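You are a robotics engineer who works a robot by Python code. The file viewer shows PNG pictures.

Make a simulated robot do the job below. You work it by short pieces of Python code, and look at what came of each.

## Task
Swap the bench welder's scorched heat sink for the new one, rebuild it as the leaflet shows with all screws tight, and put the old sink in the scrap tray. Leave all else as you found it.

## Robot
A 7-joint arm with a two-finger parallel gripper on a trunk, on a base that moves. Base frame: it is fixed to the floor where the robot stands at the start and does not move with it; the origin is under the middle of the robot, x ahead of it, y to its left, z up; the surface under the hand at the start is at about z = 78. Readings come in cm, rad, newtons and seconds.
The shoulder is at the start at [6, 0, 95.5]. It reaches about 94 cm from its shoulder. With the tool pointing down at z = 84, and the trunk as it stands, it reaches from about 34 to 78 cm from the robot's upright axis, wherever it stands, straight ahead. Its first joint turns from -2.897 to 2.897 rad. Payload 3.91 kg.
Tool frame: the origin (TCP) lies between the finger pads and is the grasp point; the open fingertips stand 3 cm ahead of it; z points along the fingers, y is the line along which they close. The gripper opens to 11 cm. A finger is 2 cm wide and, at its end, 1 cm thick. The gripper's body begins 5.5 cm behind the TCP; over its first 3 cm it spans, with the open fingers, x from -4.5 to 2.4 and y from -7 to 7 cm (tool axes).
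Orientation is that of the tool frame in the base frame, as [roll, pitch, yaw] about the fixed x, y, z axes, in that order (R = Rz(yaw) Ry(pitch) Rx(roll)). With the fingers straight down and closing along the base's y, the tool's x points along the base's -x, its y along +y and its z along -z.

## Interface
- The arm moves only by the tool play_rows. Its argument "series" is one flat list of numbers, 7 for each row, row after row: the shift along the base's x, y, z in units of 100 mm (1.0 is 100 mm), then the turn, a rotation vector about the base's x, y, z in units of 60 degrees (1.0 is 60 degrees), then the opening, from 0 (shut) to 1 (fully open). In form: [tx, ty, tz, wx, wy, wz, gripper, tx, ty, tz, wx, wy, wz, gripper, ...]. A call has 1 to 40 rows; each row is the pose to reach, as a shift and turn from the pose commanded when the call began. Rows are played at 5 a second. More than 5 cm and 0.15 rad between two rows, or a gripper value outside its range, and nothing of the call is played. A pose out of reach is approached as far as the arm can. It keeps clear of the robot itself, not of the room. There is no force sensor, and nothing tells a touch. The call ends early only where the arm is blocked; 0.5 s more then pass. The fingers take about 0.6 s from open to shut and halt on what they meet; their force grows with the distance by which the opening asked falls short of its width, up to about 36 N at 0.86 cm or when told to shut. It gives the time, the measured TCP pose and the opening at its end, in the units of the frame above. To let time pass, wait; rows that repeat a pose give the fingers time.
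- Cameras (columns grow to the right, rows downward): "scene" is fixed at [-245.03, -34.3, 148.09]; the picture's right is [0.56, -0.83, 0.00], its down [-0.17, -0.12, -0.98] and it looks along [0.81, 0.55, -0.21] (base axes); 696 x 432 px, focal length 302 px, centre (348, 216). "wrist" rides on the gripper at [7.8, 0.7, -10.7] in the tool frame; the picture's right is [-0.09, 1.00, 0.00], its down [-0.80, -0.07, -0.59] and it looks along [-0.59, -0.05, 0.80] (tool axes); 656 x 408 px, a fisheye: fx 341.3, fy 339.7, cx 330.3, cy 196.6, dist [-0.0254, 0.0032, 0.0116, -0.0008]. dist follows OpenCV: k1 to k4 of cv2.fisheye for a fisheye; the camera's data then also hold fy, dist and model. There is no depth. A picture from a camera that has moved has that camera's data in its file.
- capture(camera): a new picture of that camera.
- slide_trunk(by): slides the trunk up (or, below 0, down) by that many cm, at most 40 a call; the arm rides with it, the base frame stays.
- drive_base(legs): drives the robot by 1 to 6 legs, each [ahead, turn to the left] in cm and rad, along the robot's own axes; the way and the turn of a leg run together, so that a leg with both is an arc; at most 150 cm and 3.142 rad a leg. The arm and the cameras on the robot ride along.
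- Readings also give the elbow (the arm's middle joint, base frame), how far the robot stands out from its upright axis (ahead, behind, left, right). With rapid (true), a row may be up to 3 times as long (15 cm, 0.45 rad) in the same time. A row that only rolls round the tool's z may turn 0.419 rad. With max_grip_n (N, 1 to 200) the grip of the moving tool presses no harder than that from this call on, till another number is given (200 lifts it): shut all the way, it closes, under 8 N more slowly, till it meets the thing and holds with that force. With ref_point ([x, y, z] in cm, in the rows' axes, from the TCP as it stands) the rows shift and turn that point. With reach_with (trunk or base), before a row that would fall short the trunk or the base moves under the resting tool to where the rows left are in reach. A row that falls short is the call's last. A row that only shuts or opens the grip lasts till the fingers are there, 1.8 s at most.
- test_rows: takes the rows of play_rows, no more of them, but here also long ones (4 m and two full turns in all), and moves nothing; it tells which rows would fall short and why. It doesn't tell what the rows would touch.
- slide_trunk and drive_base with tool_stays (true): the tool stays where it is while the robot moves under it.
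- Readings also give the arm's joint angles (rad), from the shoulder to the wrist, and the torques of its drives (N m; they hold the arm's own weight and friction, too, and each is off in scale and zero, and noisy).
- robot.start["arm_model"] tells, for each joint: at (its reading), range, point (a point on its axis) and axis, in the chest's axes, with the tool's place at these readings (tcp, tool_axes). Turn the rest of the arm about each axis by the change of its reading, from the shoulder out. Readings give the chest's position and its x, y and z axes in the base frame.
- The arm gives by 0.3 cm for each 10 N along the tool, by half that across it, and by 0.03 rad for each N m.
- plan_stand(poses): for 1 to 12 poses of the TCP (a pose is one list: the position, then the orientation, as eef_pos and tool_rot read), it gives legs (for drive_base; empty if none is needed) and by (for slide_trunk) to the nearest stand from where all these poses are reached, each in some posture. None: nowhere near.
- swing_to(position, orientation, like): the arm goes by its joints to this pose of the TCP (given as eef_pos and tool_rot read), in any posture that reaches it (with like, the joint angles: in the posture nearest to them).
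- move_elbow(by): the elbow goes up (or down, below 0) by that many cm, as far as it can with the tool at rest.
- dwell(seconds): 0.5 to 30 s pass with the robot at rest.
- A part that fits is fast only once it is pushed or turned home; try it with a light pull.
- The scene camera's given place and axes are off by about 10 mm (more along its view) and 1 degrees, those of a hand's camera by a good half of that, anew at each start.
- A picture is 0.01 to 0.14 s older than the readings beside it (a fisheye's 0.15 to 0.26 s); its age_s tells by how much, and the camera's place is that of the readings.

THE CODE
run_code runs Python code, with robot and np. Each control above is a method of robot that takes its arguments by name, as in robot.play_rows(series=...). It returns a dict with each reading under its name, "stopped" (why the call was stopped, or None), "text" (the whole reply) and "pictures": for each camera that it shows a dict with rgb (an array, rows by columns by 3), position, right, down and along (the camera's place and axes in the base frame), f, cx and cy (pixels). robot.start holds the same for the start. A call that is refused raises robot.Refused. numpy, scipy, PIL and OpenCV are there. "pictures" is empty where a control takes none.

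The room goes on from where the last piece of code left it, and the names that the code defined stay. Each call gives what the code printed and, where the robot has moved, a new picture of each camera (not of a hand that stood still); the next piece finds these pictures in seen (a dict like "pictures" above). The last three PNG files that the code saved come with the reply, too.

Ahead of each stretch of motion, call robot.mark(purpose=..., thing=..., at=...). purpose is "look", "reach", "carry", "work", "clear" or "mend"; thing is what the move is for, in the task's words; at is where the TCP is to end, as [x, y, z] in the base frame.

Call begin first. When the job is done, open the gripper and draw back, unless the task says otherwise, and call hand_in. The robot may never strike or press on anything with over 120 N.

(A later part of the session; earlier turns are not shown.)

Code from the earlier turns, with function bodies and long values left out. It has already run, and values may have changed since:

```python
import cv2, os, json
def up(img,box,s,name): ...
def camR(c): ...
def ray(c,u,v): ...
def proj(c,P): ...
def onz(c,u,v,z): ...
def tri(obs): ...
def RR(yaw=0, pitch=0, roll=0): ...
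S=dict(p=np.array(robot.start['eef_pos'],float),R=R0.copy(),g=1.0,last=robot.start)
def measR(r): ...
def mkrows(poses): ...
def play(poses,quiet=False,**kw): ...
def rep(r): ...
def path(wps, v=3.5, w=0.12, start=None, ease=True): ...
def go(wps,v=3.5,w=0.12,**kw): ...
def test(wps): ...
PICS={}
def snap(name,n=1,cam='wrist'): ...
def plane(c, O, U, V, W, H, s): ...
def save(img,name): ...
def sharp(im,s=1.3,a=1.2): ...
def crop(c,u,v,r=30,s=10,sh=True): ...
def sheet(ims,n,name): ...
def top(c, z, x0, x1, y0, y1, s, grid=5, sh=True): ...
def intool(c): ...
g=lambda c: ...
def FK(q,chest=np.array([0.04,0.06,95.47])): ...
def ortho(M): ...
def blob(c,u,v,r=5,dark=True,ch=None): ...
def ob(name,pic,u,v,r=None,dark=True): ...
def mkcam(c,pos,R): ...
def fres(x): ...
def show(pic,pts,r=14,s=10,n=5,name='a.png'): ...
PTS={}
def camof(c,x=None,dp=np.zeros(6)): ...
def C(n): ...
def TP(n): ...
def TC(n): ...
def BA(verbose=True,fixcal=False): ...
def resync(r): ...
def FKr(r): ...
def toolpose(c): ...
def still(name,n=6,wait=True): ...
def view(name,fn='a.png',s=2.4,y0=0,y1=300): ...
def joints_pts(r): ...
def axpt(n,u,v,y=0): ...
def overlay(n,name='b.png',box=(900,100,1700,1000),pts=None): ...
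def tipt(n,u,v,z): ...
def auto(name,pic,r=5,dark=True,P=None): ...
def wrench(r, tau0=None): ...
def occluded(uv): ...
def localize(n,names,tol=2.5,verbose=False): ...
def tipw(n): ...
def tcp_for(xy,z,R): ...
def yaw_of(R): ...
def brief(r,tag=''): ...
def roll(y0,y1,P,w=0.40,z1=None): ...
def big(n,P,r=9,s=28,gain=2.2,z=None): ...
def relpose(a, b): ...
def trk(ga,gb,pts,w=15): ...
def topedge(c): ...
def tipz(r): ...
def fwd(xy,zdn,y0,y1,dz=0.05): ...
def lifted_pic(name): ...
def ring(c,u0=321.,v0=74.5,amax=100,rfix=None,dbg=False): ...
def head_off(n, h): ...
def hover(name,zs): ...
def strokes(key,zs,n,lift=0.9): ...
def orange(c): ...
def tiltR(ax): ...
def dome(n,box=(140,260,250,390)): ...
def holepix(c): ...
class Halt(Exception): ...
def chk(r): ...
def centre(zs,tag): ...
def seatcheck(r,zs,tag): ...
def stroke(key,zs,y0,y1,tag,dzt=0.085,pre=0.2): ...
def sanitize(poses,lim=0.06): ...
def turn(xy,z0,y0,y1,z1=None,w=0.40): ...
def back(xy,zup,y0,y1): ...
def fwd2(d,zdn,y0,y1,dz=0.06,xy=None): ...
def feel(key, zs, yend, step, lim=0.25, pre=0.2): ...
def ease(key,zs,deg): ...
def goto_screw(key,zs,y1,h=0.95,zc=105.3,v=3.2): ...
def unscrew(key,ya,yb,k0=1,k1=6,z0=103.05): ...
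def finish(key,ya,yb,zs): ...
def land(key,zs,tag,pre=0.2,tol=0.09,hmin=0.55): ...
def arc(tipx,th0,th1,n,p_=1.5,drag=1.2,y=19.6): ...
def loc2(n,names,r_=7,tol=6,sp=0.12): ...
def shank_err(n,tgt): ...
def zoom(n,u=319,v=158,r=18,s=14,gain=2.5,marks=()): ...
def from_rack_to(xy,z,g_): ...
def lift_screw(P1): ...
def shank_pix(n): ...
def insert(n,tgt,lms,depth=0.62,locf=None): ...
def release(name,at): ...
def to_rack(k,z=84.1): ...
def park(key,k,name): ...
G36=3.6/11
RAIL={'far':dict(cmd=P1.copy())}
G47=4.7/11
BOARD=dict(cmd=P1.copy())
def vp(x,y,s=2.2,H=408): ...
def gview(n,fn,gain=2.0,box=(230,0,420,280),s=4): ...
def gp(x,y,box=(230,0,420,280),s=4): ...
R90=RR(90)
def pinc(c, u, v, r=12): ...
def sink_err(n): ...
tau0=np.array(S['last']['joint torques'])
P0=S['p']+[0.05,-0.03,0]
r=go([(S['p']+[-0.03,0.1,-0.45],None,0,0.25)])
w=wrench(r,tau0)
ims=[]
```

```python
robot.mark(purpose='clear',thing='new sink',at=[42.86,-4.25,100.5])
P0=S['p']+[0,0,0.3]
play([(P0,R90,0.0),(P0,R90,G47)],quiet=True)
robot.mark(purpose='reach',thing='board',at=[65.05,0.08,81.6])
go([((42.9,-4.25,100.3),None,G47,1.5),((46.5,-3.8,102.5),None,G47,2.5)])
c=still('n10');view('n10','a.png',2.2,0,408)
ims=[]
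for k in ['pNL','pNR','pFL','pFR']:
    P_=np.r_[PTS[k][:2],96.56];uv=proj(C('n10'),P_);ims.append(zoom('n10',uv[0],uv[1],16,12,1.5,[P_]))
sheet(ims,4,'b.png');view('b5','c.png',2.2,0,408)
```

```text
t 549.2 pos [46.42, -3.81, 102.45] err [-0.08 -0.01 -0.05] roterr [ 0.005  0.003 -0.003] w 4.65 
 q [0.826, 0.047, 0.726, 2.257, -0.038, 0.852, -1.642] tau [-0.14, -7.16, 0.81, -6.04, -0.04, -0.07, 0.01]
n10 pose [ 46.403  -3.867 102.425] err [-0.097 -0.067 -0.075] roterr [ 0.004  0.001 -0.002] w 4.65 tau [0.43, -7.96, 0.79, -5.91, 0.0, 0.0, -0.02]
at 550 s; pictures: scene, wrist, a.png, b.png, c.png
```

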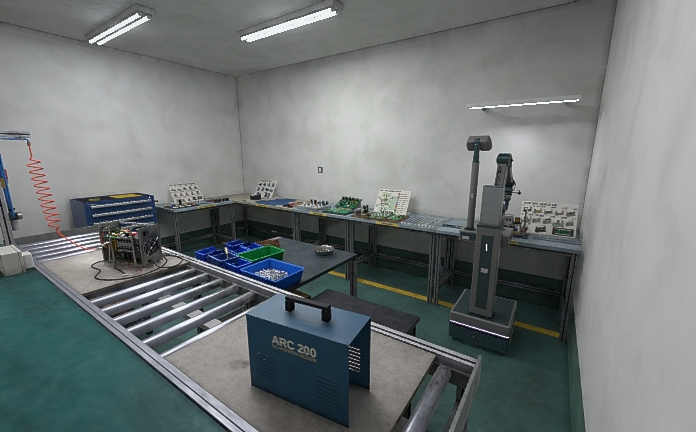

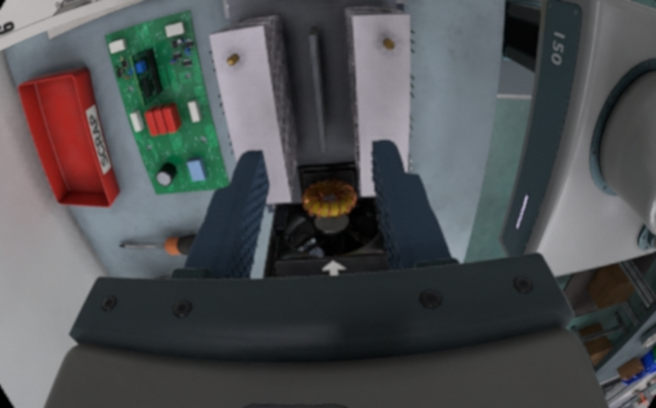

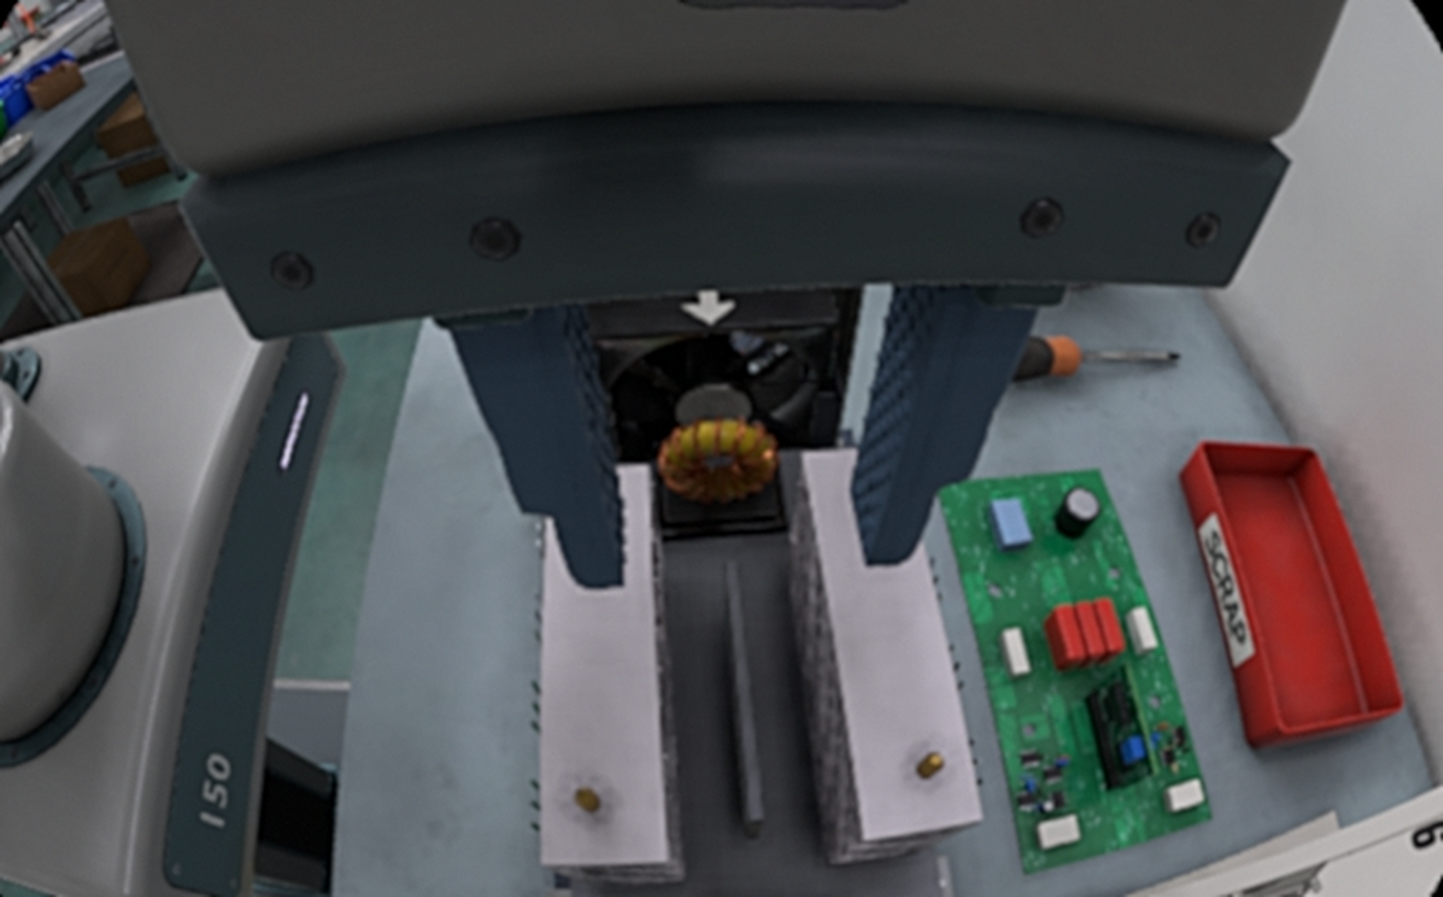

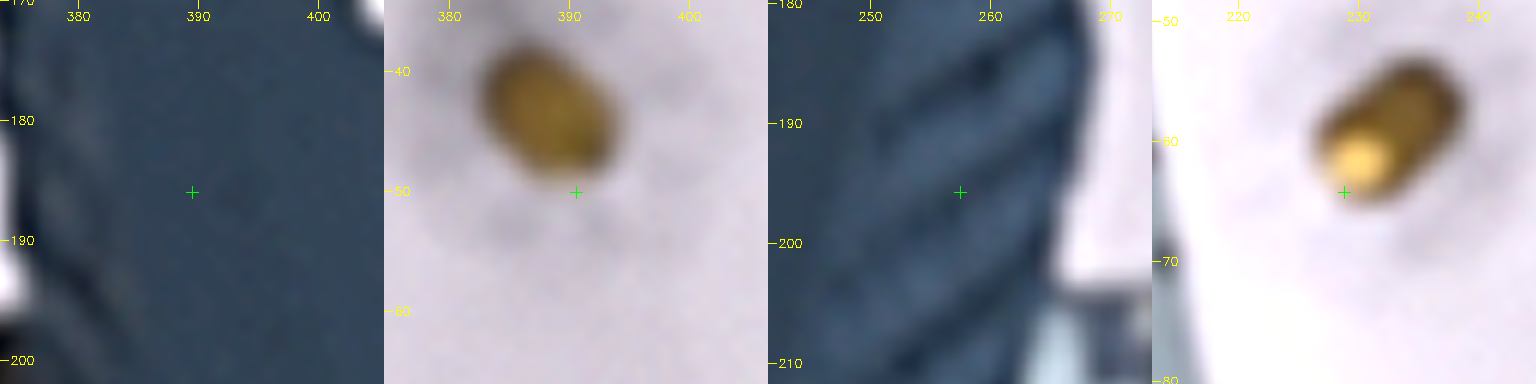

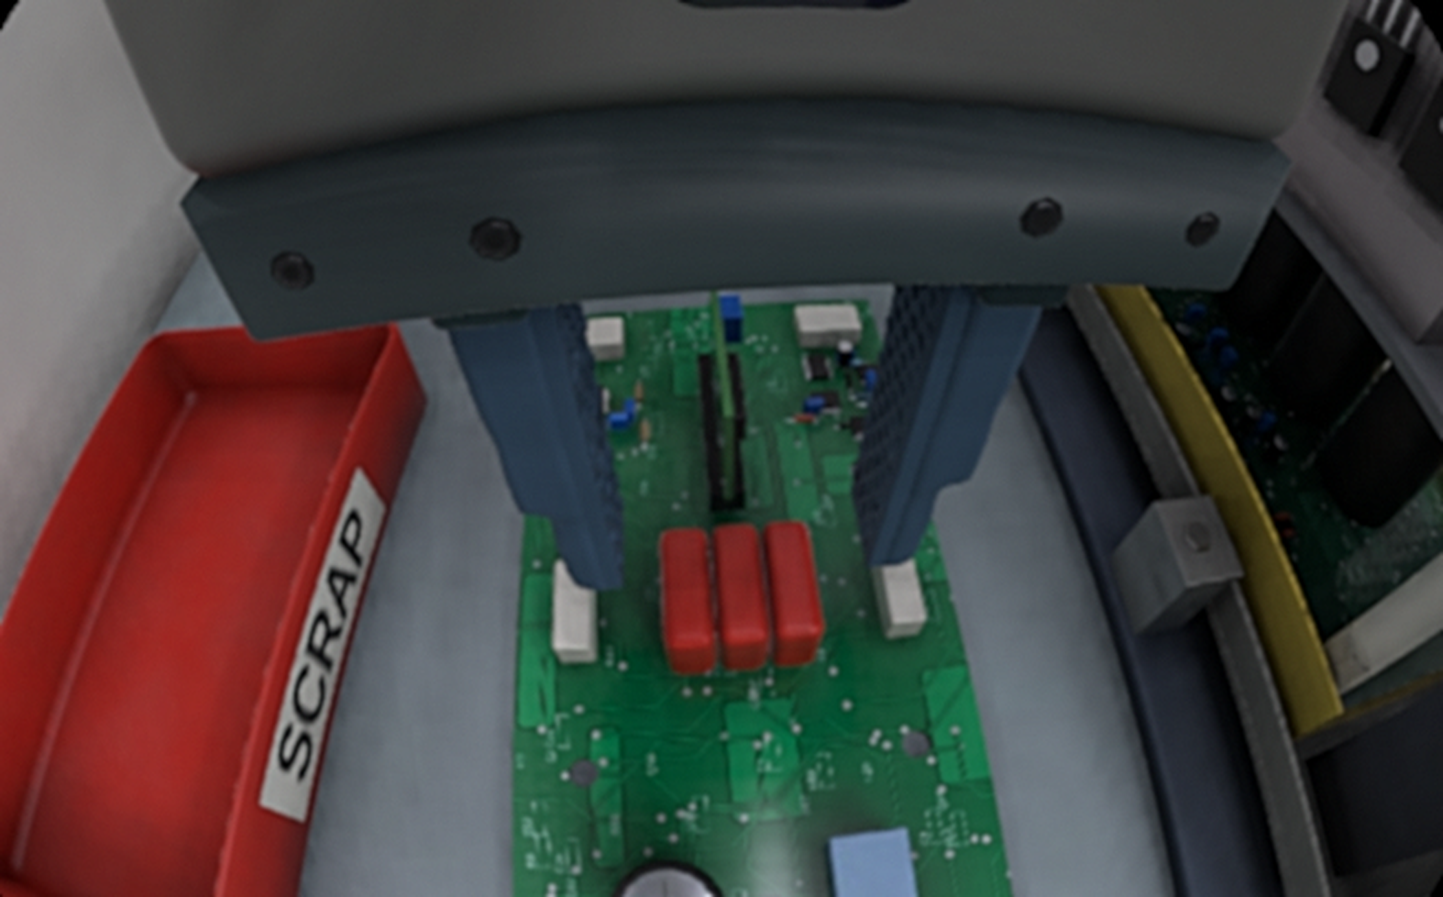

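```python
c=C('n10')
print(onz(c,390.3,46.8,96.56),onz(c,230,61.7,96.56))
print('NR tri',tri([(C('n10'),390.3,46.8),(C('n9'),312.8,105)]),'FR tri',tri([(C('n10'),230,61.7),(C('n9'),106.4,137.0)]))
o=top(c,95.62,38,55,-13,5,45,grid=1);save(o,'b.png')
print(BOARD)
go([((54,-2.2,102.5),None,G47),((61.5,-0.5,97),None,G47),((65.05,0.1,89),None,G47),((65.05,0.1,85.0),None,G47,1.8)],v=3.2)
c=still('c1');view('c1','a.png',2.2,0,408)
o=np.hstack([top(C('c1'),79.9,58,72,-8,8,45,grid=1),top(C('b5'),79.9,58,72,-8,8,45,grid=1)]);save(o,'c.png')
```

```text
[42.614 -8.349 96.56 ] [50.361 -8.381 96.56 ]
NR tri (array([42.592, -8.327, 96.357]), [array([-0.3, -0.4]), array([0.4, 0.5])]) FR tri (array([50.365, -8.386, 96.552]), [array([-0.1, -0.1]), array([0.1, 0.2])])
{'cmd': array([46.579, -4.18 , 99.15 ]), 'down': array([65. ,  0. , 81.6])}
t 552.5 pos [65.01, 0.09, 84.76] err [-0.04 -0.01 -0.24] roterr [ 0.005  0.001 -0.003] w 4.65 
 q [0.384, 0.806, 0.527, 1.766, -0.571, 0.73, -1.121] tau [0.2, -20.46, 3.58, -4.6, -0.11, -0.09, -0.01]
c1 pose [64.997  0.041 84.797] err [-0.053 -0.059 -0.203] roterr [ 0.004  0.001 -0.003] w 4.65 tau [-0.25, -20.95, 3.95, -4.83, 0.0, 0.03, 0.02]
at 553 s; pictures: scene, wrist, b.png, a.png, c.png
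```

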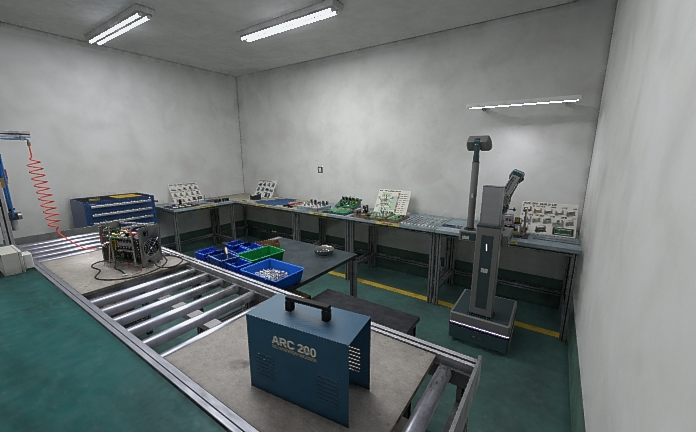

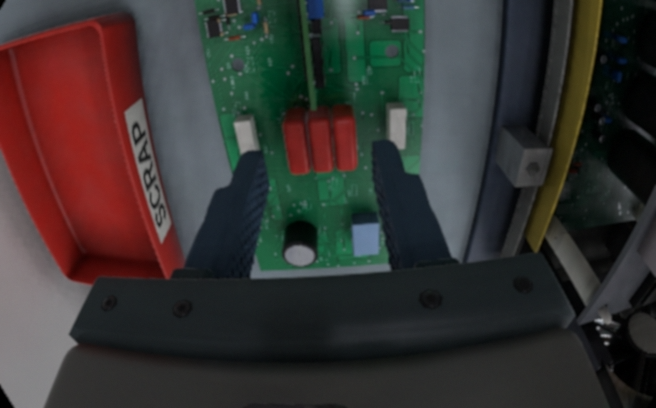

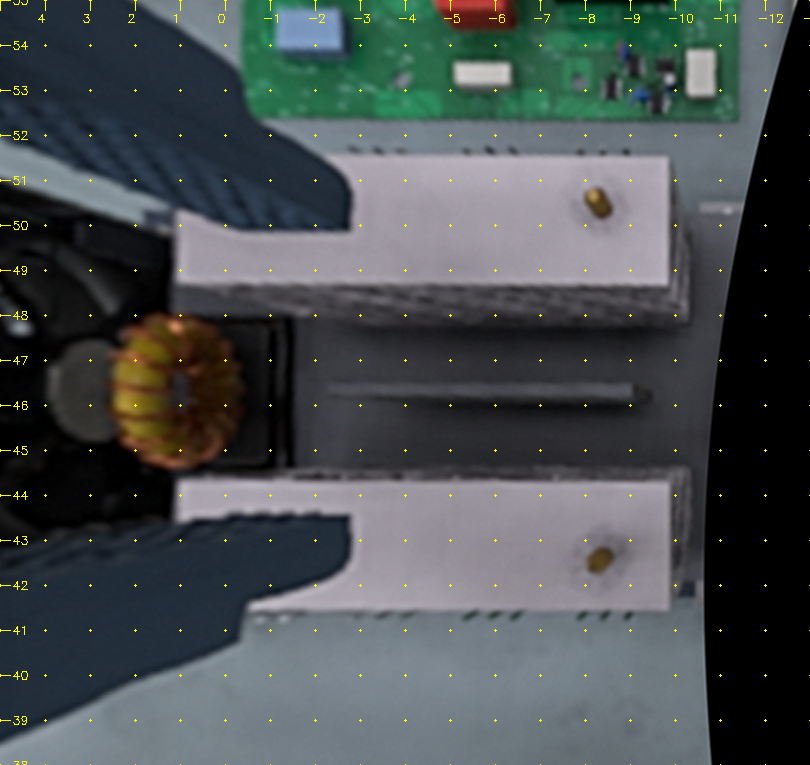

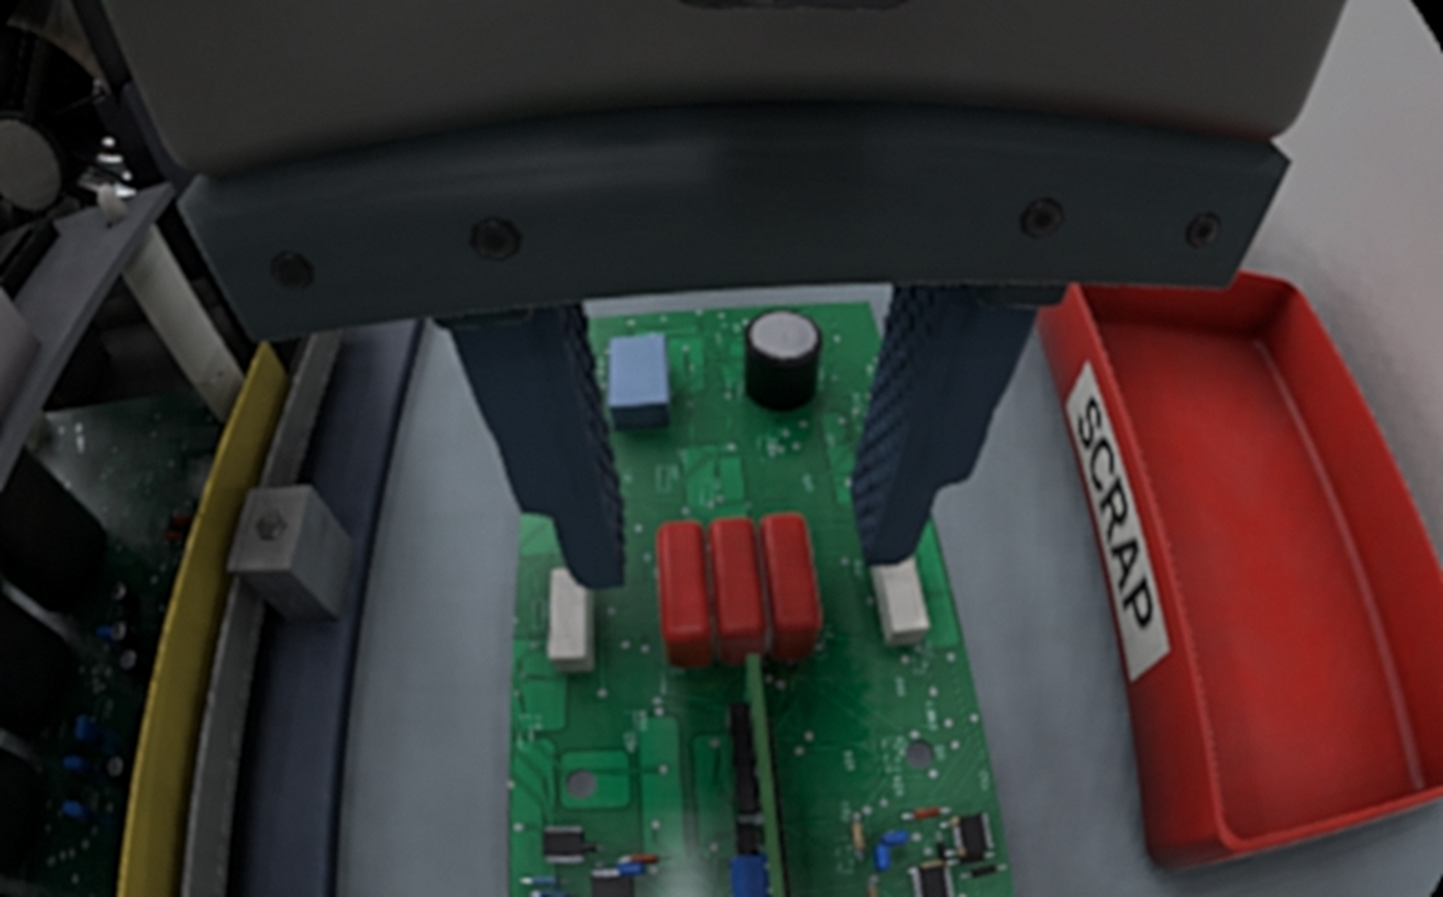

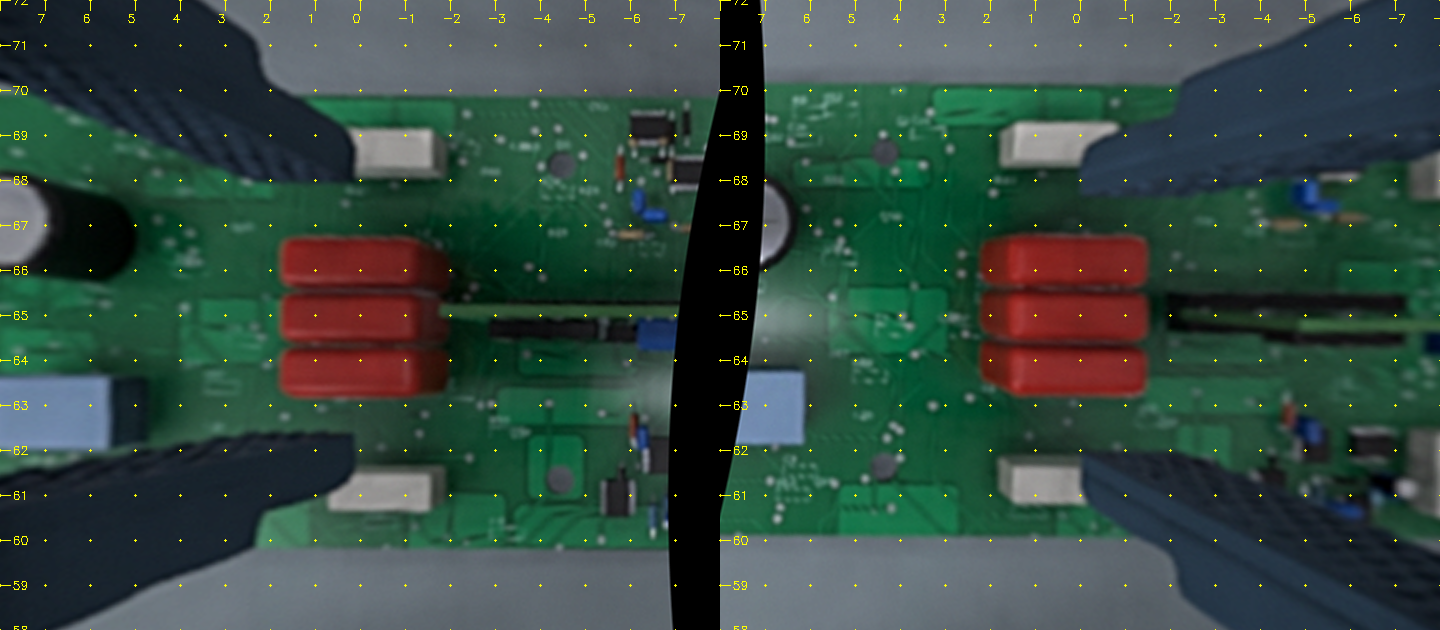

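```python
go([((65.02,0.1,82.3),None,G47,1.4),((65.02,0.1,81.68),None,G47,0.6)],quiet=True)
P0=S['p'].copy()
r=play([(P0,R90,0.0)],max_grip_n=25)
c=still('c2');view('c2','a.png',2.2,0,408)
view('b2','b.png',2.2,0,408)
```

```text
t 555.2 pos [65.05, 0.12, 81.58] err [ 0.03  0.02 -0.1 ] roterr [ 0.005  0.002 -0.004] w 3.52 
 q [0.354, 0.866, 0.487, 1.759, -0.604, 0.672, -1.096] tau [-0.71, -21.53, 3.51, -4.06, -0.14, -0.05, 0.08]
c2 pose [65.066  0.05  81.552] err [ 0.046 -0.05  -0.128] roterr [ 0.002  0.002 -0.002] w 3.52 tau [0.29, -20.9, 4.21, -4.54, 0.02, 0.08, 0.1]
at 556 s; pictures: scene, wrist, a.png, b.png
```

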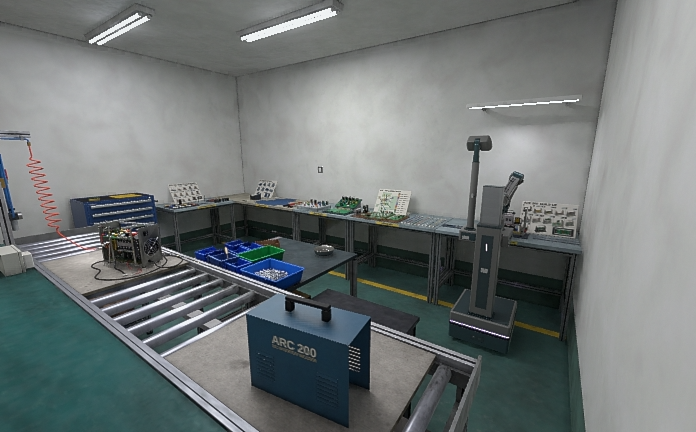

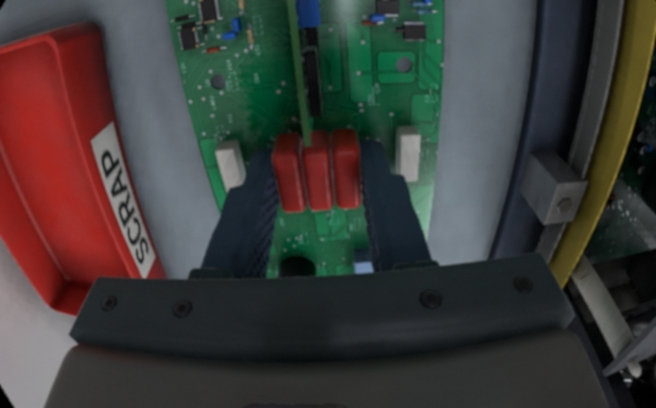

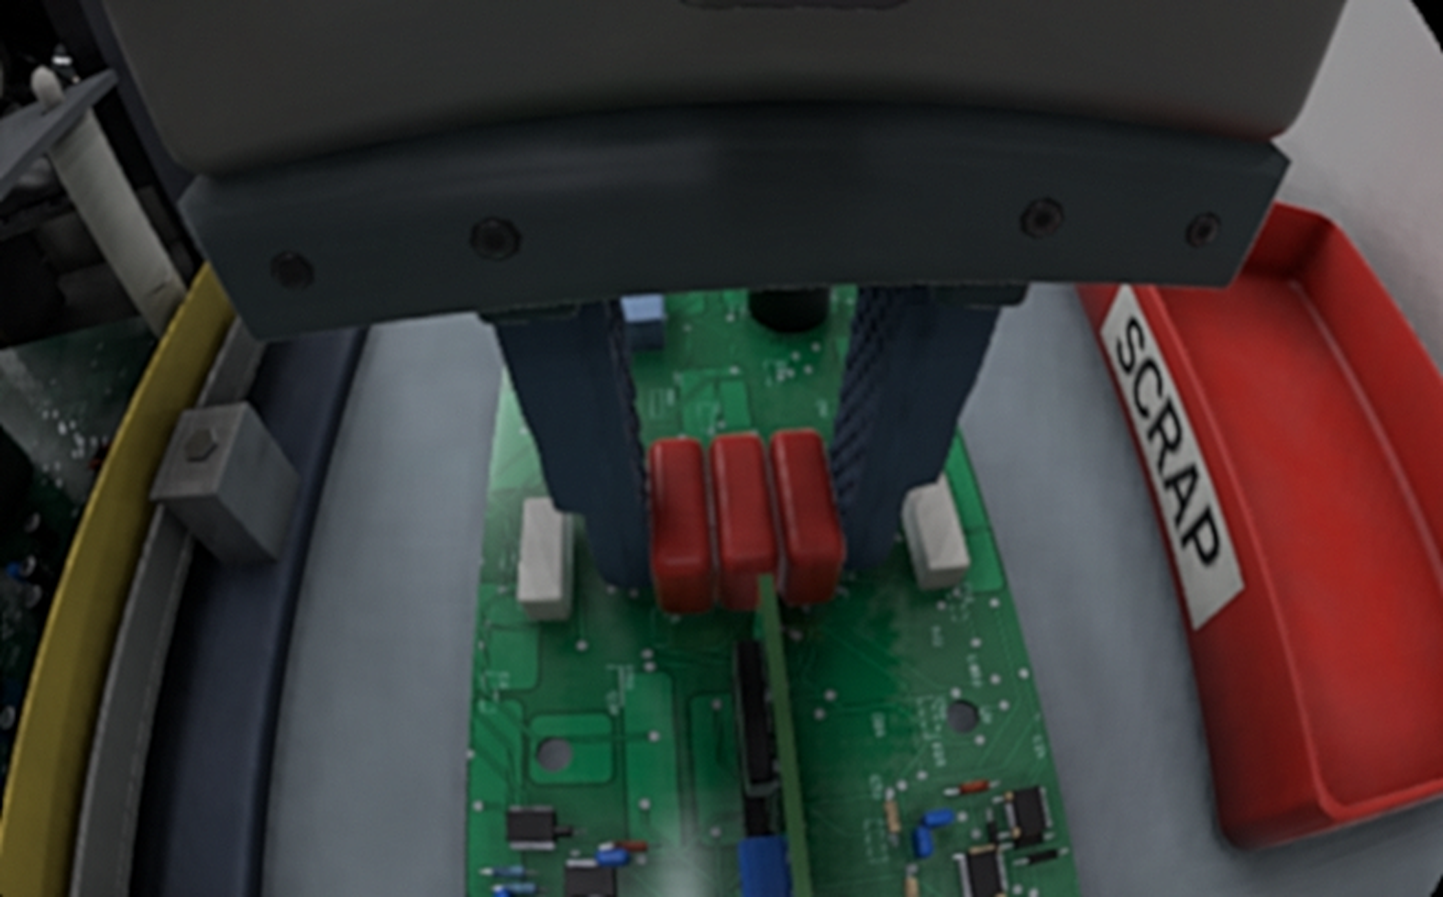

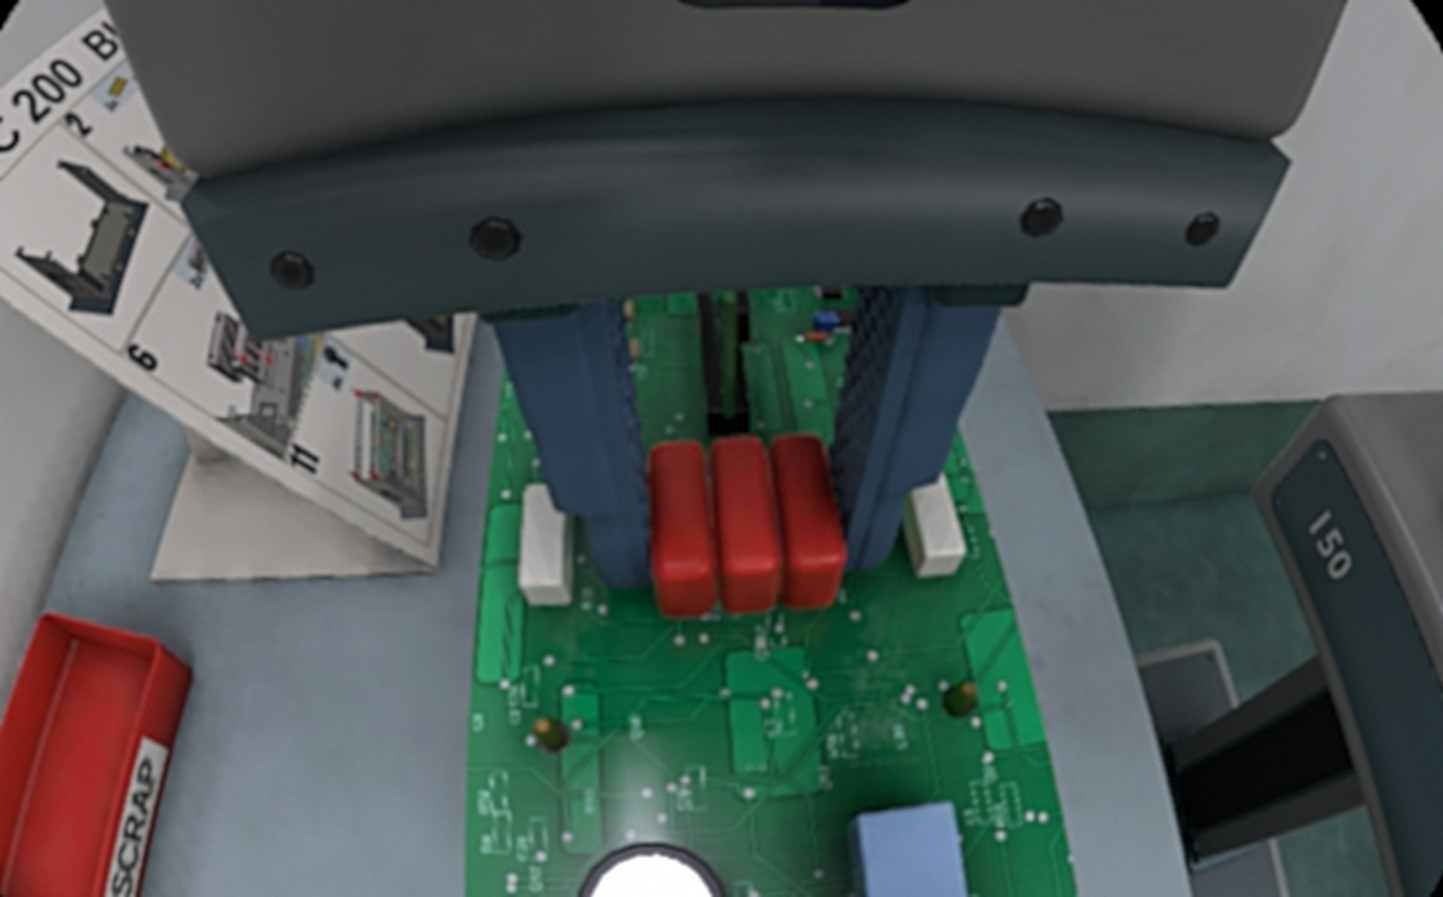

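```python
def bholes(n):
    c=PICS[n];im=c['rgb'].astype(float);out=[]
    for u,v in [(217.6,81.5),(402.8,64.7)]:
        out.append(blob(c,u,v,11,True,ch=[-0.6,1,-0.4]))
    return out
hp=bholes('c2');print(hp)
for z in [3.2,3.3,3.4]:
    a,b=[tipt('c2',*h,z) for h in hp];print(z,a,b,np.linalg.norm(a-b))
tauB0=None
robot.mark(purpose='carry',thing='board',at=[46.52,-4.15,99.1])
go([((65.02,0.1,83.5),None,0,1.0),((64.5,-0.5,94),None,0),((62,-2,101.5),None,0),((58.3,-3.5,103.3),None,0),((54.5,-4.15,103.3),None,0),((47.5,-4.15,103),None,0),((46.55,-4.12,102),None,0,1.2),((46.55,-4.12,100.7),None,0,0.8)],v=3.0)
c=still('c3');view('c3','a.png',2.2,0,408)
sheet([zoom(n,u,v,20,9,1.8,[np.r_[PTS[k][:2],96.56]] if n=='c3' else []) for n in ['c2','c3'] for (u,v),k in zip(hp,['pFR','pNR'])],4,'b.png')
```

```text
[(np.float64(218.04), np.float64(81.68)), (np.float64(403.75), np.float64(64.57))]
3.2 [ 4.268 -3.853  3.2  ] [4.267 3.854 3.2  ] 7.706362747238157
3.3 [ 4.243 -3.888  3.3  ] [4.242 3.875 3.3  ] 7.7633416833451605
3.4 [ 4.217 -3.924  3.4  ] [4.216 3.897 3.4  ] 7.820320619452168
t 560.0 pos [46.48, -4.2, 100.54] err [-0.07 -0.08 -0.16] roterr [ 0.004  0.001 -0.001] w 3.52 
 q [0.873, 0.098, 0.778, 2.285, -0.093, 0.791, -1.6] tau [0.58, -8.78, 0.89, -6.29, 0.09, -0.01, -0.03]
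c3 pose [ 46.448  -4.231 100.636] err [-0.102 -0.111 -0.064] roterr [ 0.003  0.    -0.002] w 3.52 tau [0.14, -8.67, 1.07, -6.52, -0.02, 0.06, -0.03]
at 561 s; pictures: scene, wrist, a.png, b.png
```

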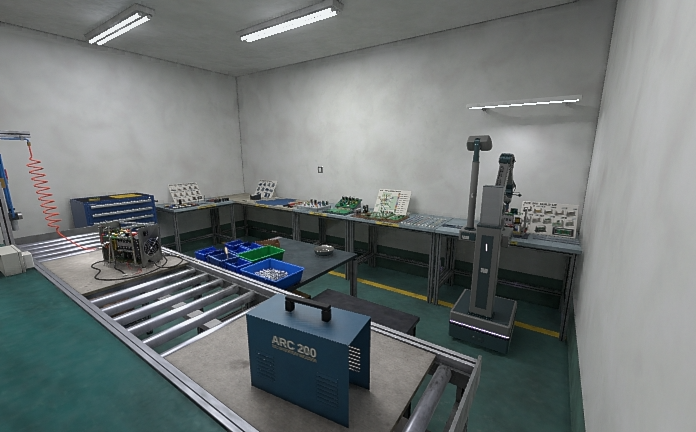

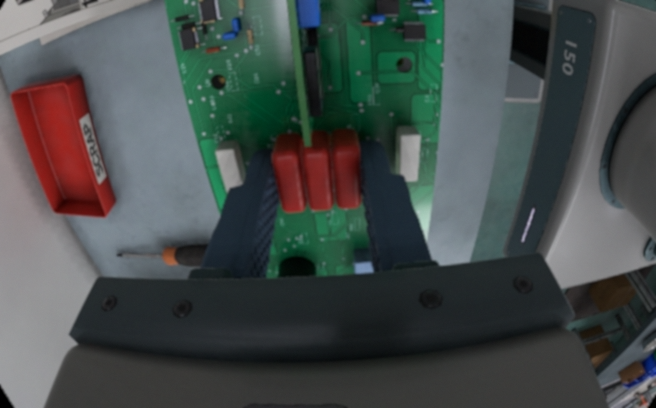

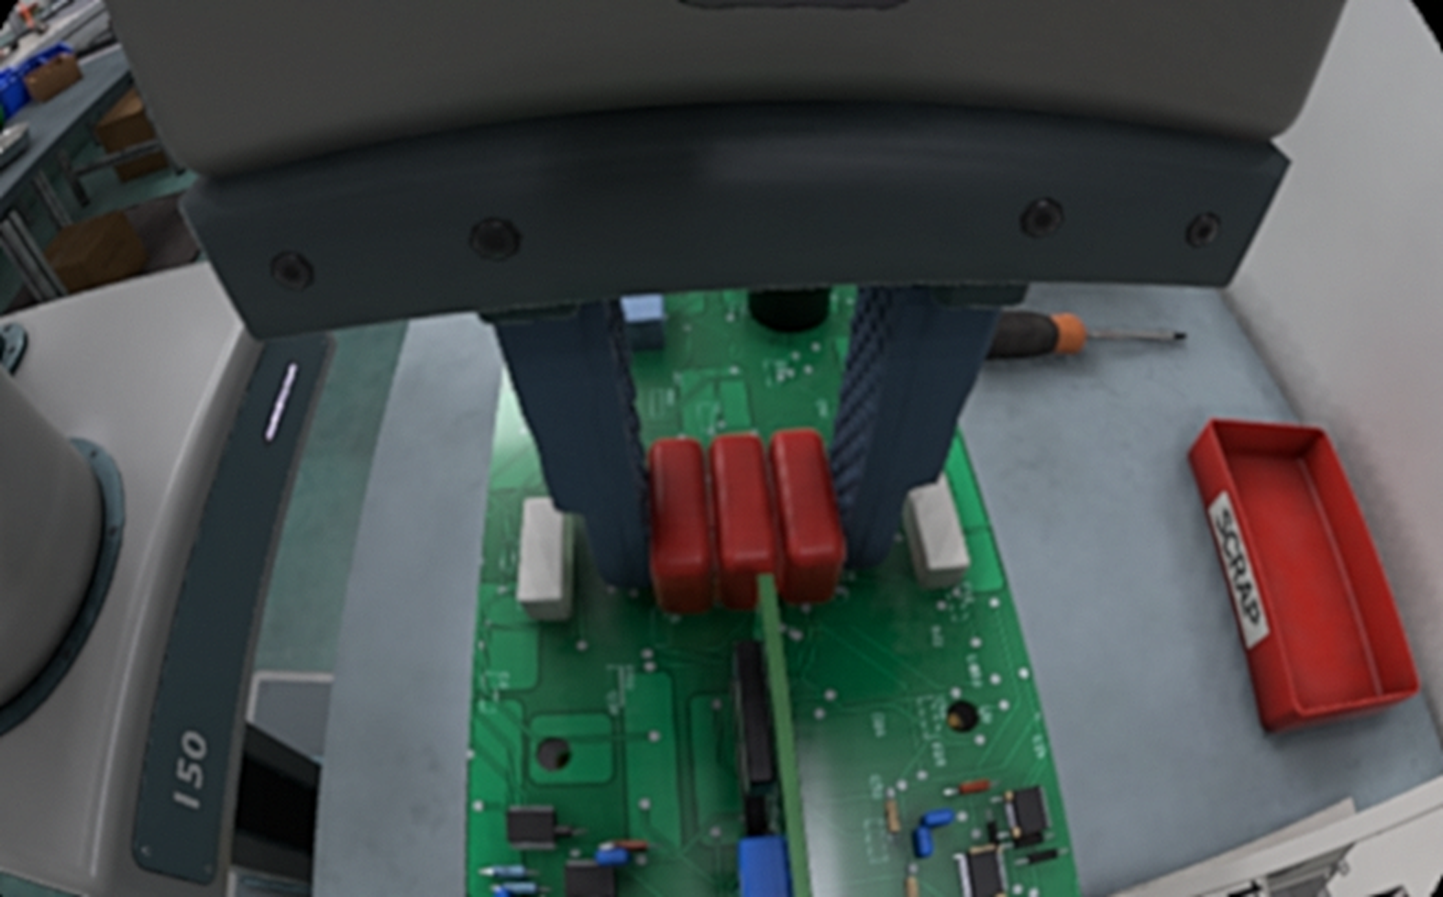

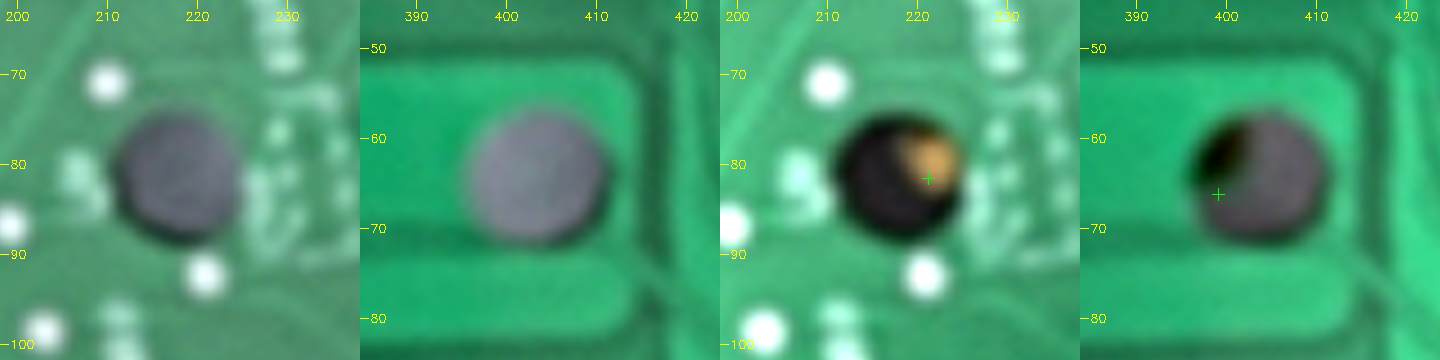

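```python
c=C('c3');P,R=TP('c3')
pins=np.array([onz(c,221.6,79.7,96.53),onz(c,399.3,62,96.53)])
hol=np.array([P+R@[4.23,-3.905,3.35],P+R@[4.23,3.885,3.35]]);print(pins,hol);e=(pins-hol).mean(0);print(e)
tau0=np.array(S['last']['joint torques'])
P0=S['p']+np.r_[0.7*e[:2],0]
for z in [99.7,99.15]:
    r=go([((P0[0],P0[1],z),None,0,0.3)]);w=wrench(r,tau0);print('wrench',w)
    if abs(w[2])>8: break
c=still('c4');view('c4','a.png',2.2,0,408)
sheet([zoom(n,u,v,20,9,1.8) for n in ['c4'] for (u,v) in hp]+[zoom('b2',u,v,20,9,1.8) for u,v in [(220,88),(404,72)]],4,'b.png')
```

```text
[[50.422 -8.334 96.53 ]
 [42.59  -8.371 96.53 ]] [[50.343 -8.46  97.272]
 [42.553 -8.441 97.273]]
[ 0.058  0.098 -0.743]
t 561.7 pos [46.59, -4.06, 99.72] err [-0.001 -0.008  0.02 ] roterr [ 0.004  0.001 -0.001] w 3.52 
 q [0.855, 0.127, 0.773, 2.293, -0.126, 0.761, -1.564] tau [-0.1, -9.27, 1.02, -5.85, 0.02, -0.03, -0.03]
wrench [-3.653  0.55   0.379 -0.059 -0.837 -0.002]
t 562.6 pos [46.67, -3.96, 99.23] err [0.079 0.092 0.08 ] roterr [ 0.004  0.001 -0.001] w 3.52 
 q [0.848, 0.138, 0.771, 2.3, -0.136, 0.747, -1.55] tau [-0.54, -8.56, 1.04, -6.27, -0.12, -0.01, 0.02]
wrench [ 0.705  0.996 -1.756 -0.409  0.071 -0.051]
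c4 pose [46.611 -3.994 99.199] err [0.02  0.058 0.049] roterr [ 0.003  0.    -0.001] w 3.52 tau [0.13, -8.88, 1.08, -6.17, -0.02, 0.07, 0.01]
at 563 s; pictures: scene, wrist, a.png, b.png
```

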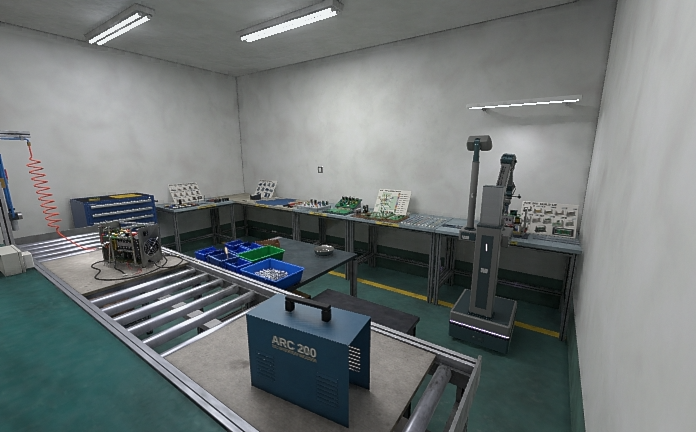

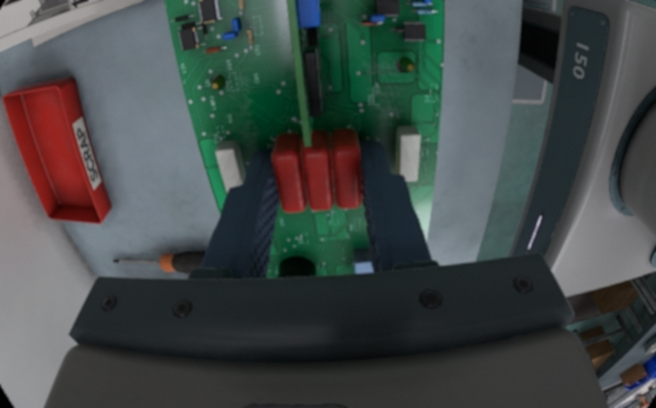

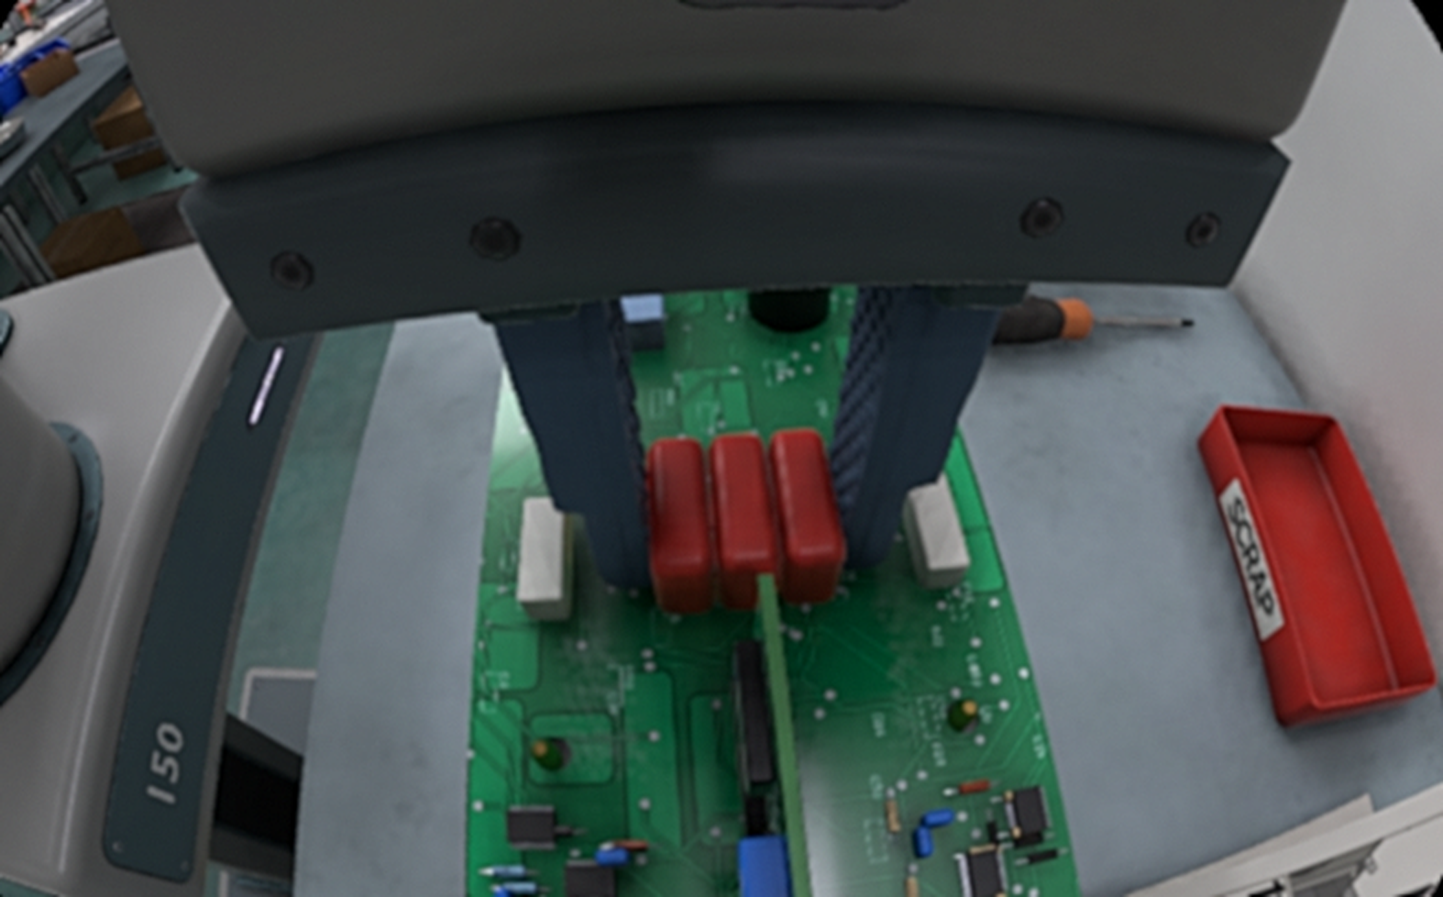

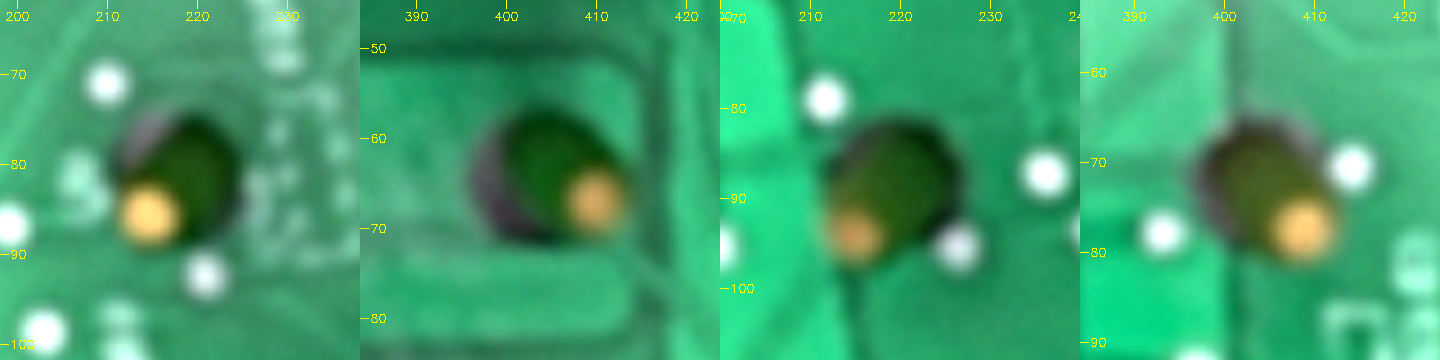

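```python
robot.mark(purpose='work',thing='board',at=[46.55,-4.1,99.1])
r=go([(S['p']+[-0.04,-0.04,-0.35],None,0,0.25)]);w=wrench(r,tau0);print('wrench',w)
print(RAIL)
```

```text
t 563.7 pos [46.62, -3.99, 99.19] err [0.069 0.102 0.39 ] roterr [ 0.002  0.001 -0.001] w 3.52 
 q [0.846, 0.14, 0.77, 2.3, -0.14, 0.745, -1.548] tau [0.18, -5.52, 0.3, -3.05, -0.32, 0.14, -0.04]
wrench [  0.141  -0.642 -13.297  -0.298   0.097   0.01 ]
{'far': {'cmd': array([ 51.97,  -3.75, 104.85]), 'down': array([ 50.  , -42.  ,  80.95])}, 'near': {'cmd': array([ 41.029,  -3.66 , 104.88 ]), 'down': array([ 43.  , -42.  ,  81.05])}}
at 564 s; pictures: scene, wrist
```

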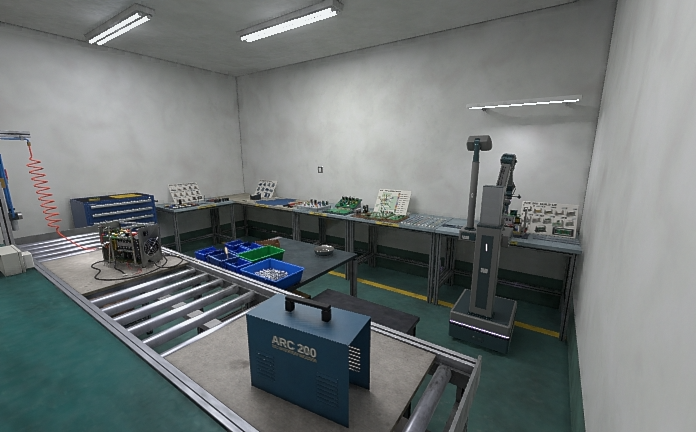

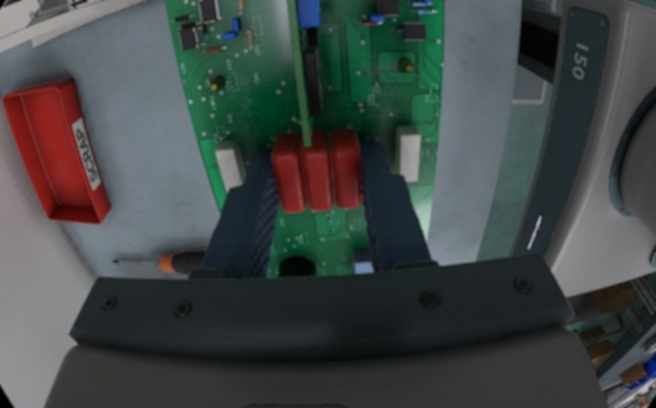

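```python
def vw(n,s=1.15): return cv2.resize(sharp(PICS[n]['rgb'][::-1,::-1].copy()),None,fx=s,fy=s,interpolation=cv2.INTER_CUBIC)
sheet([vw(n) for n in ['ra2','ra3','rb2','rb3']],2,'a.png')
sheet([vw(n) for n in ['ra4','ra5','rb5','b1']],2,'b.png')
for n in ['ra1','ra2','ra3','ra4','ra5','rb1','rb2','rb3','rb5','b1']: print(n,TP(n)[0])
test([((46.5,-4,108),R90,G36),((48,-25,108),R90,G36),((50.1,-41.9,90),R90,G36),((50.1,-41.9,81),R90,G36),((52,-4,108),R90,G36),((42.85,-42,95),R90,G36),((42.85,-42,81),R90,G36),((41,-3.7,108),R90,G36),((41,-3.7,104.8),R90,G36)])
```

```text
ra1 [ 52.213  -3.714 108.135]
ra2 [ 51.897  -3.813 104.89 ]
ra3 [ 51.948  -3.673 107.262]
ra4 [ 50.1   -42.009  81.546]
ra5 [ 49.846 -42.139  84.087]
rb1 [ 41.068  -3.796 107.522]
rb2 [ 41.024  -3.687 104.879]
rb3 [ 41.021  -3.728 107.409]
rb5 [ 42.928 -42.03   84.109]
b1 [ 46.447  -4.009 102.113]
every row is in reach
at 564 s; pictures: scene, wrist, a.png, b.png
```

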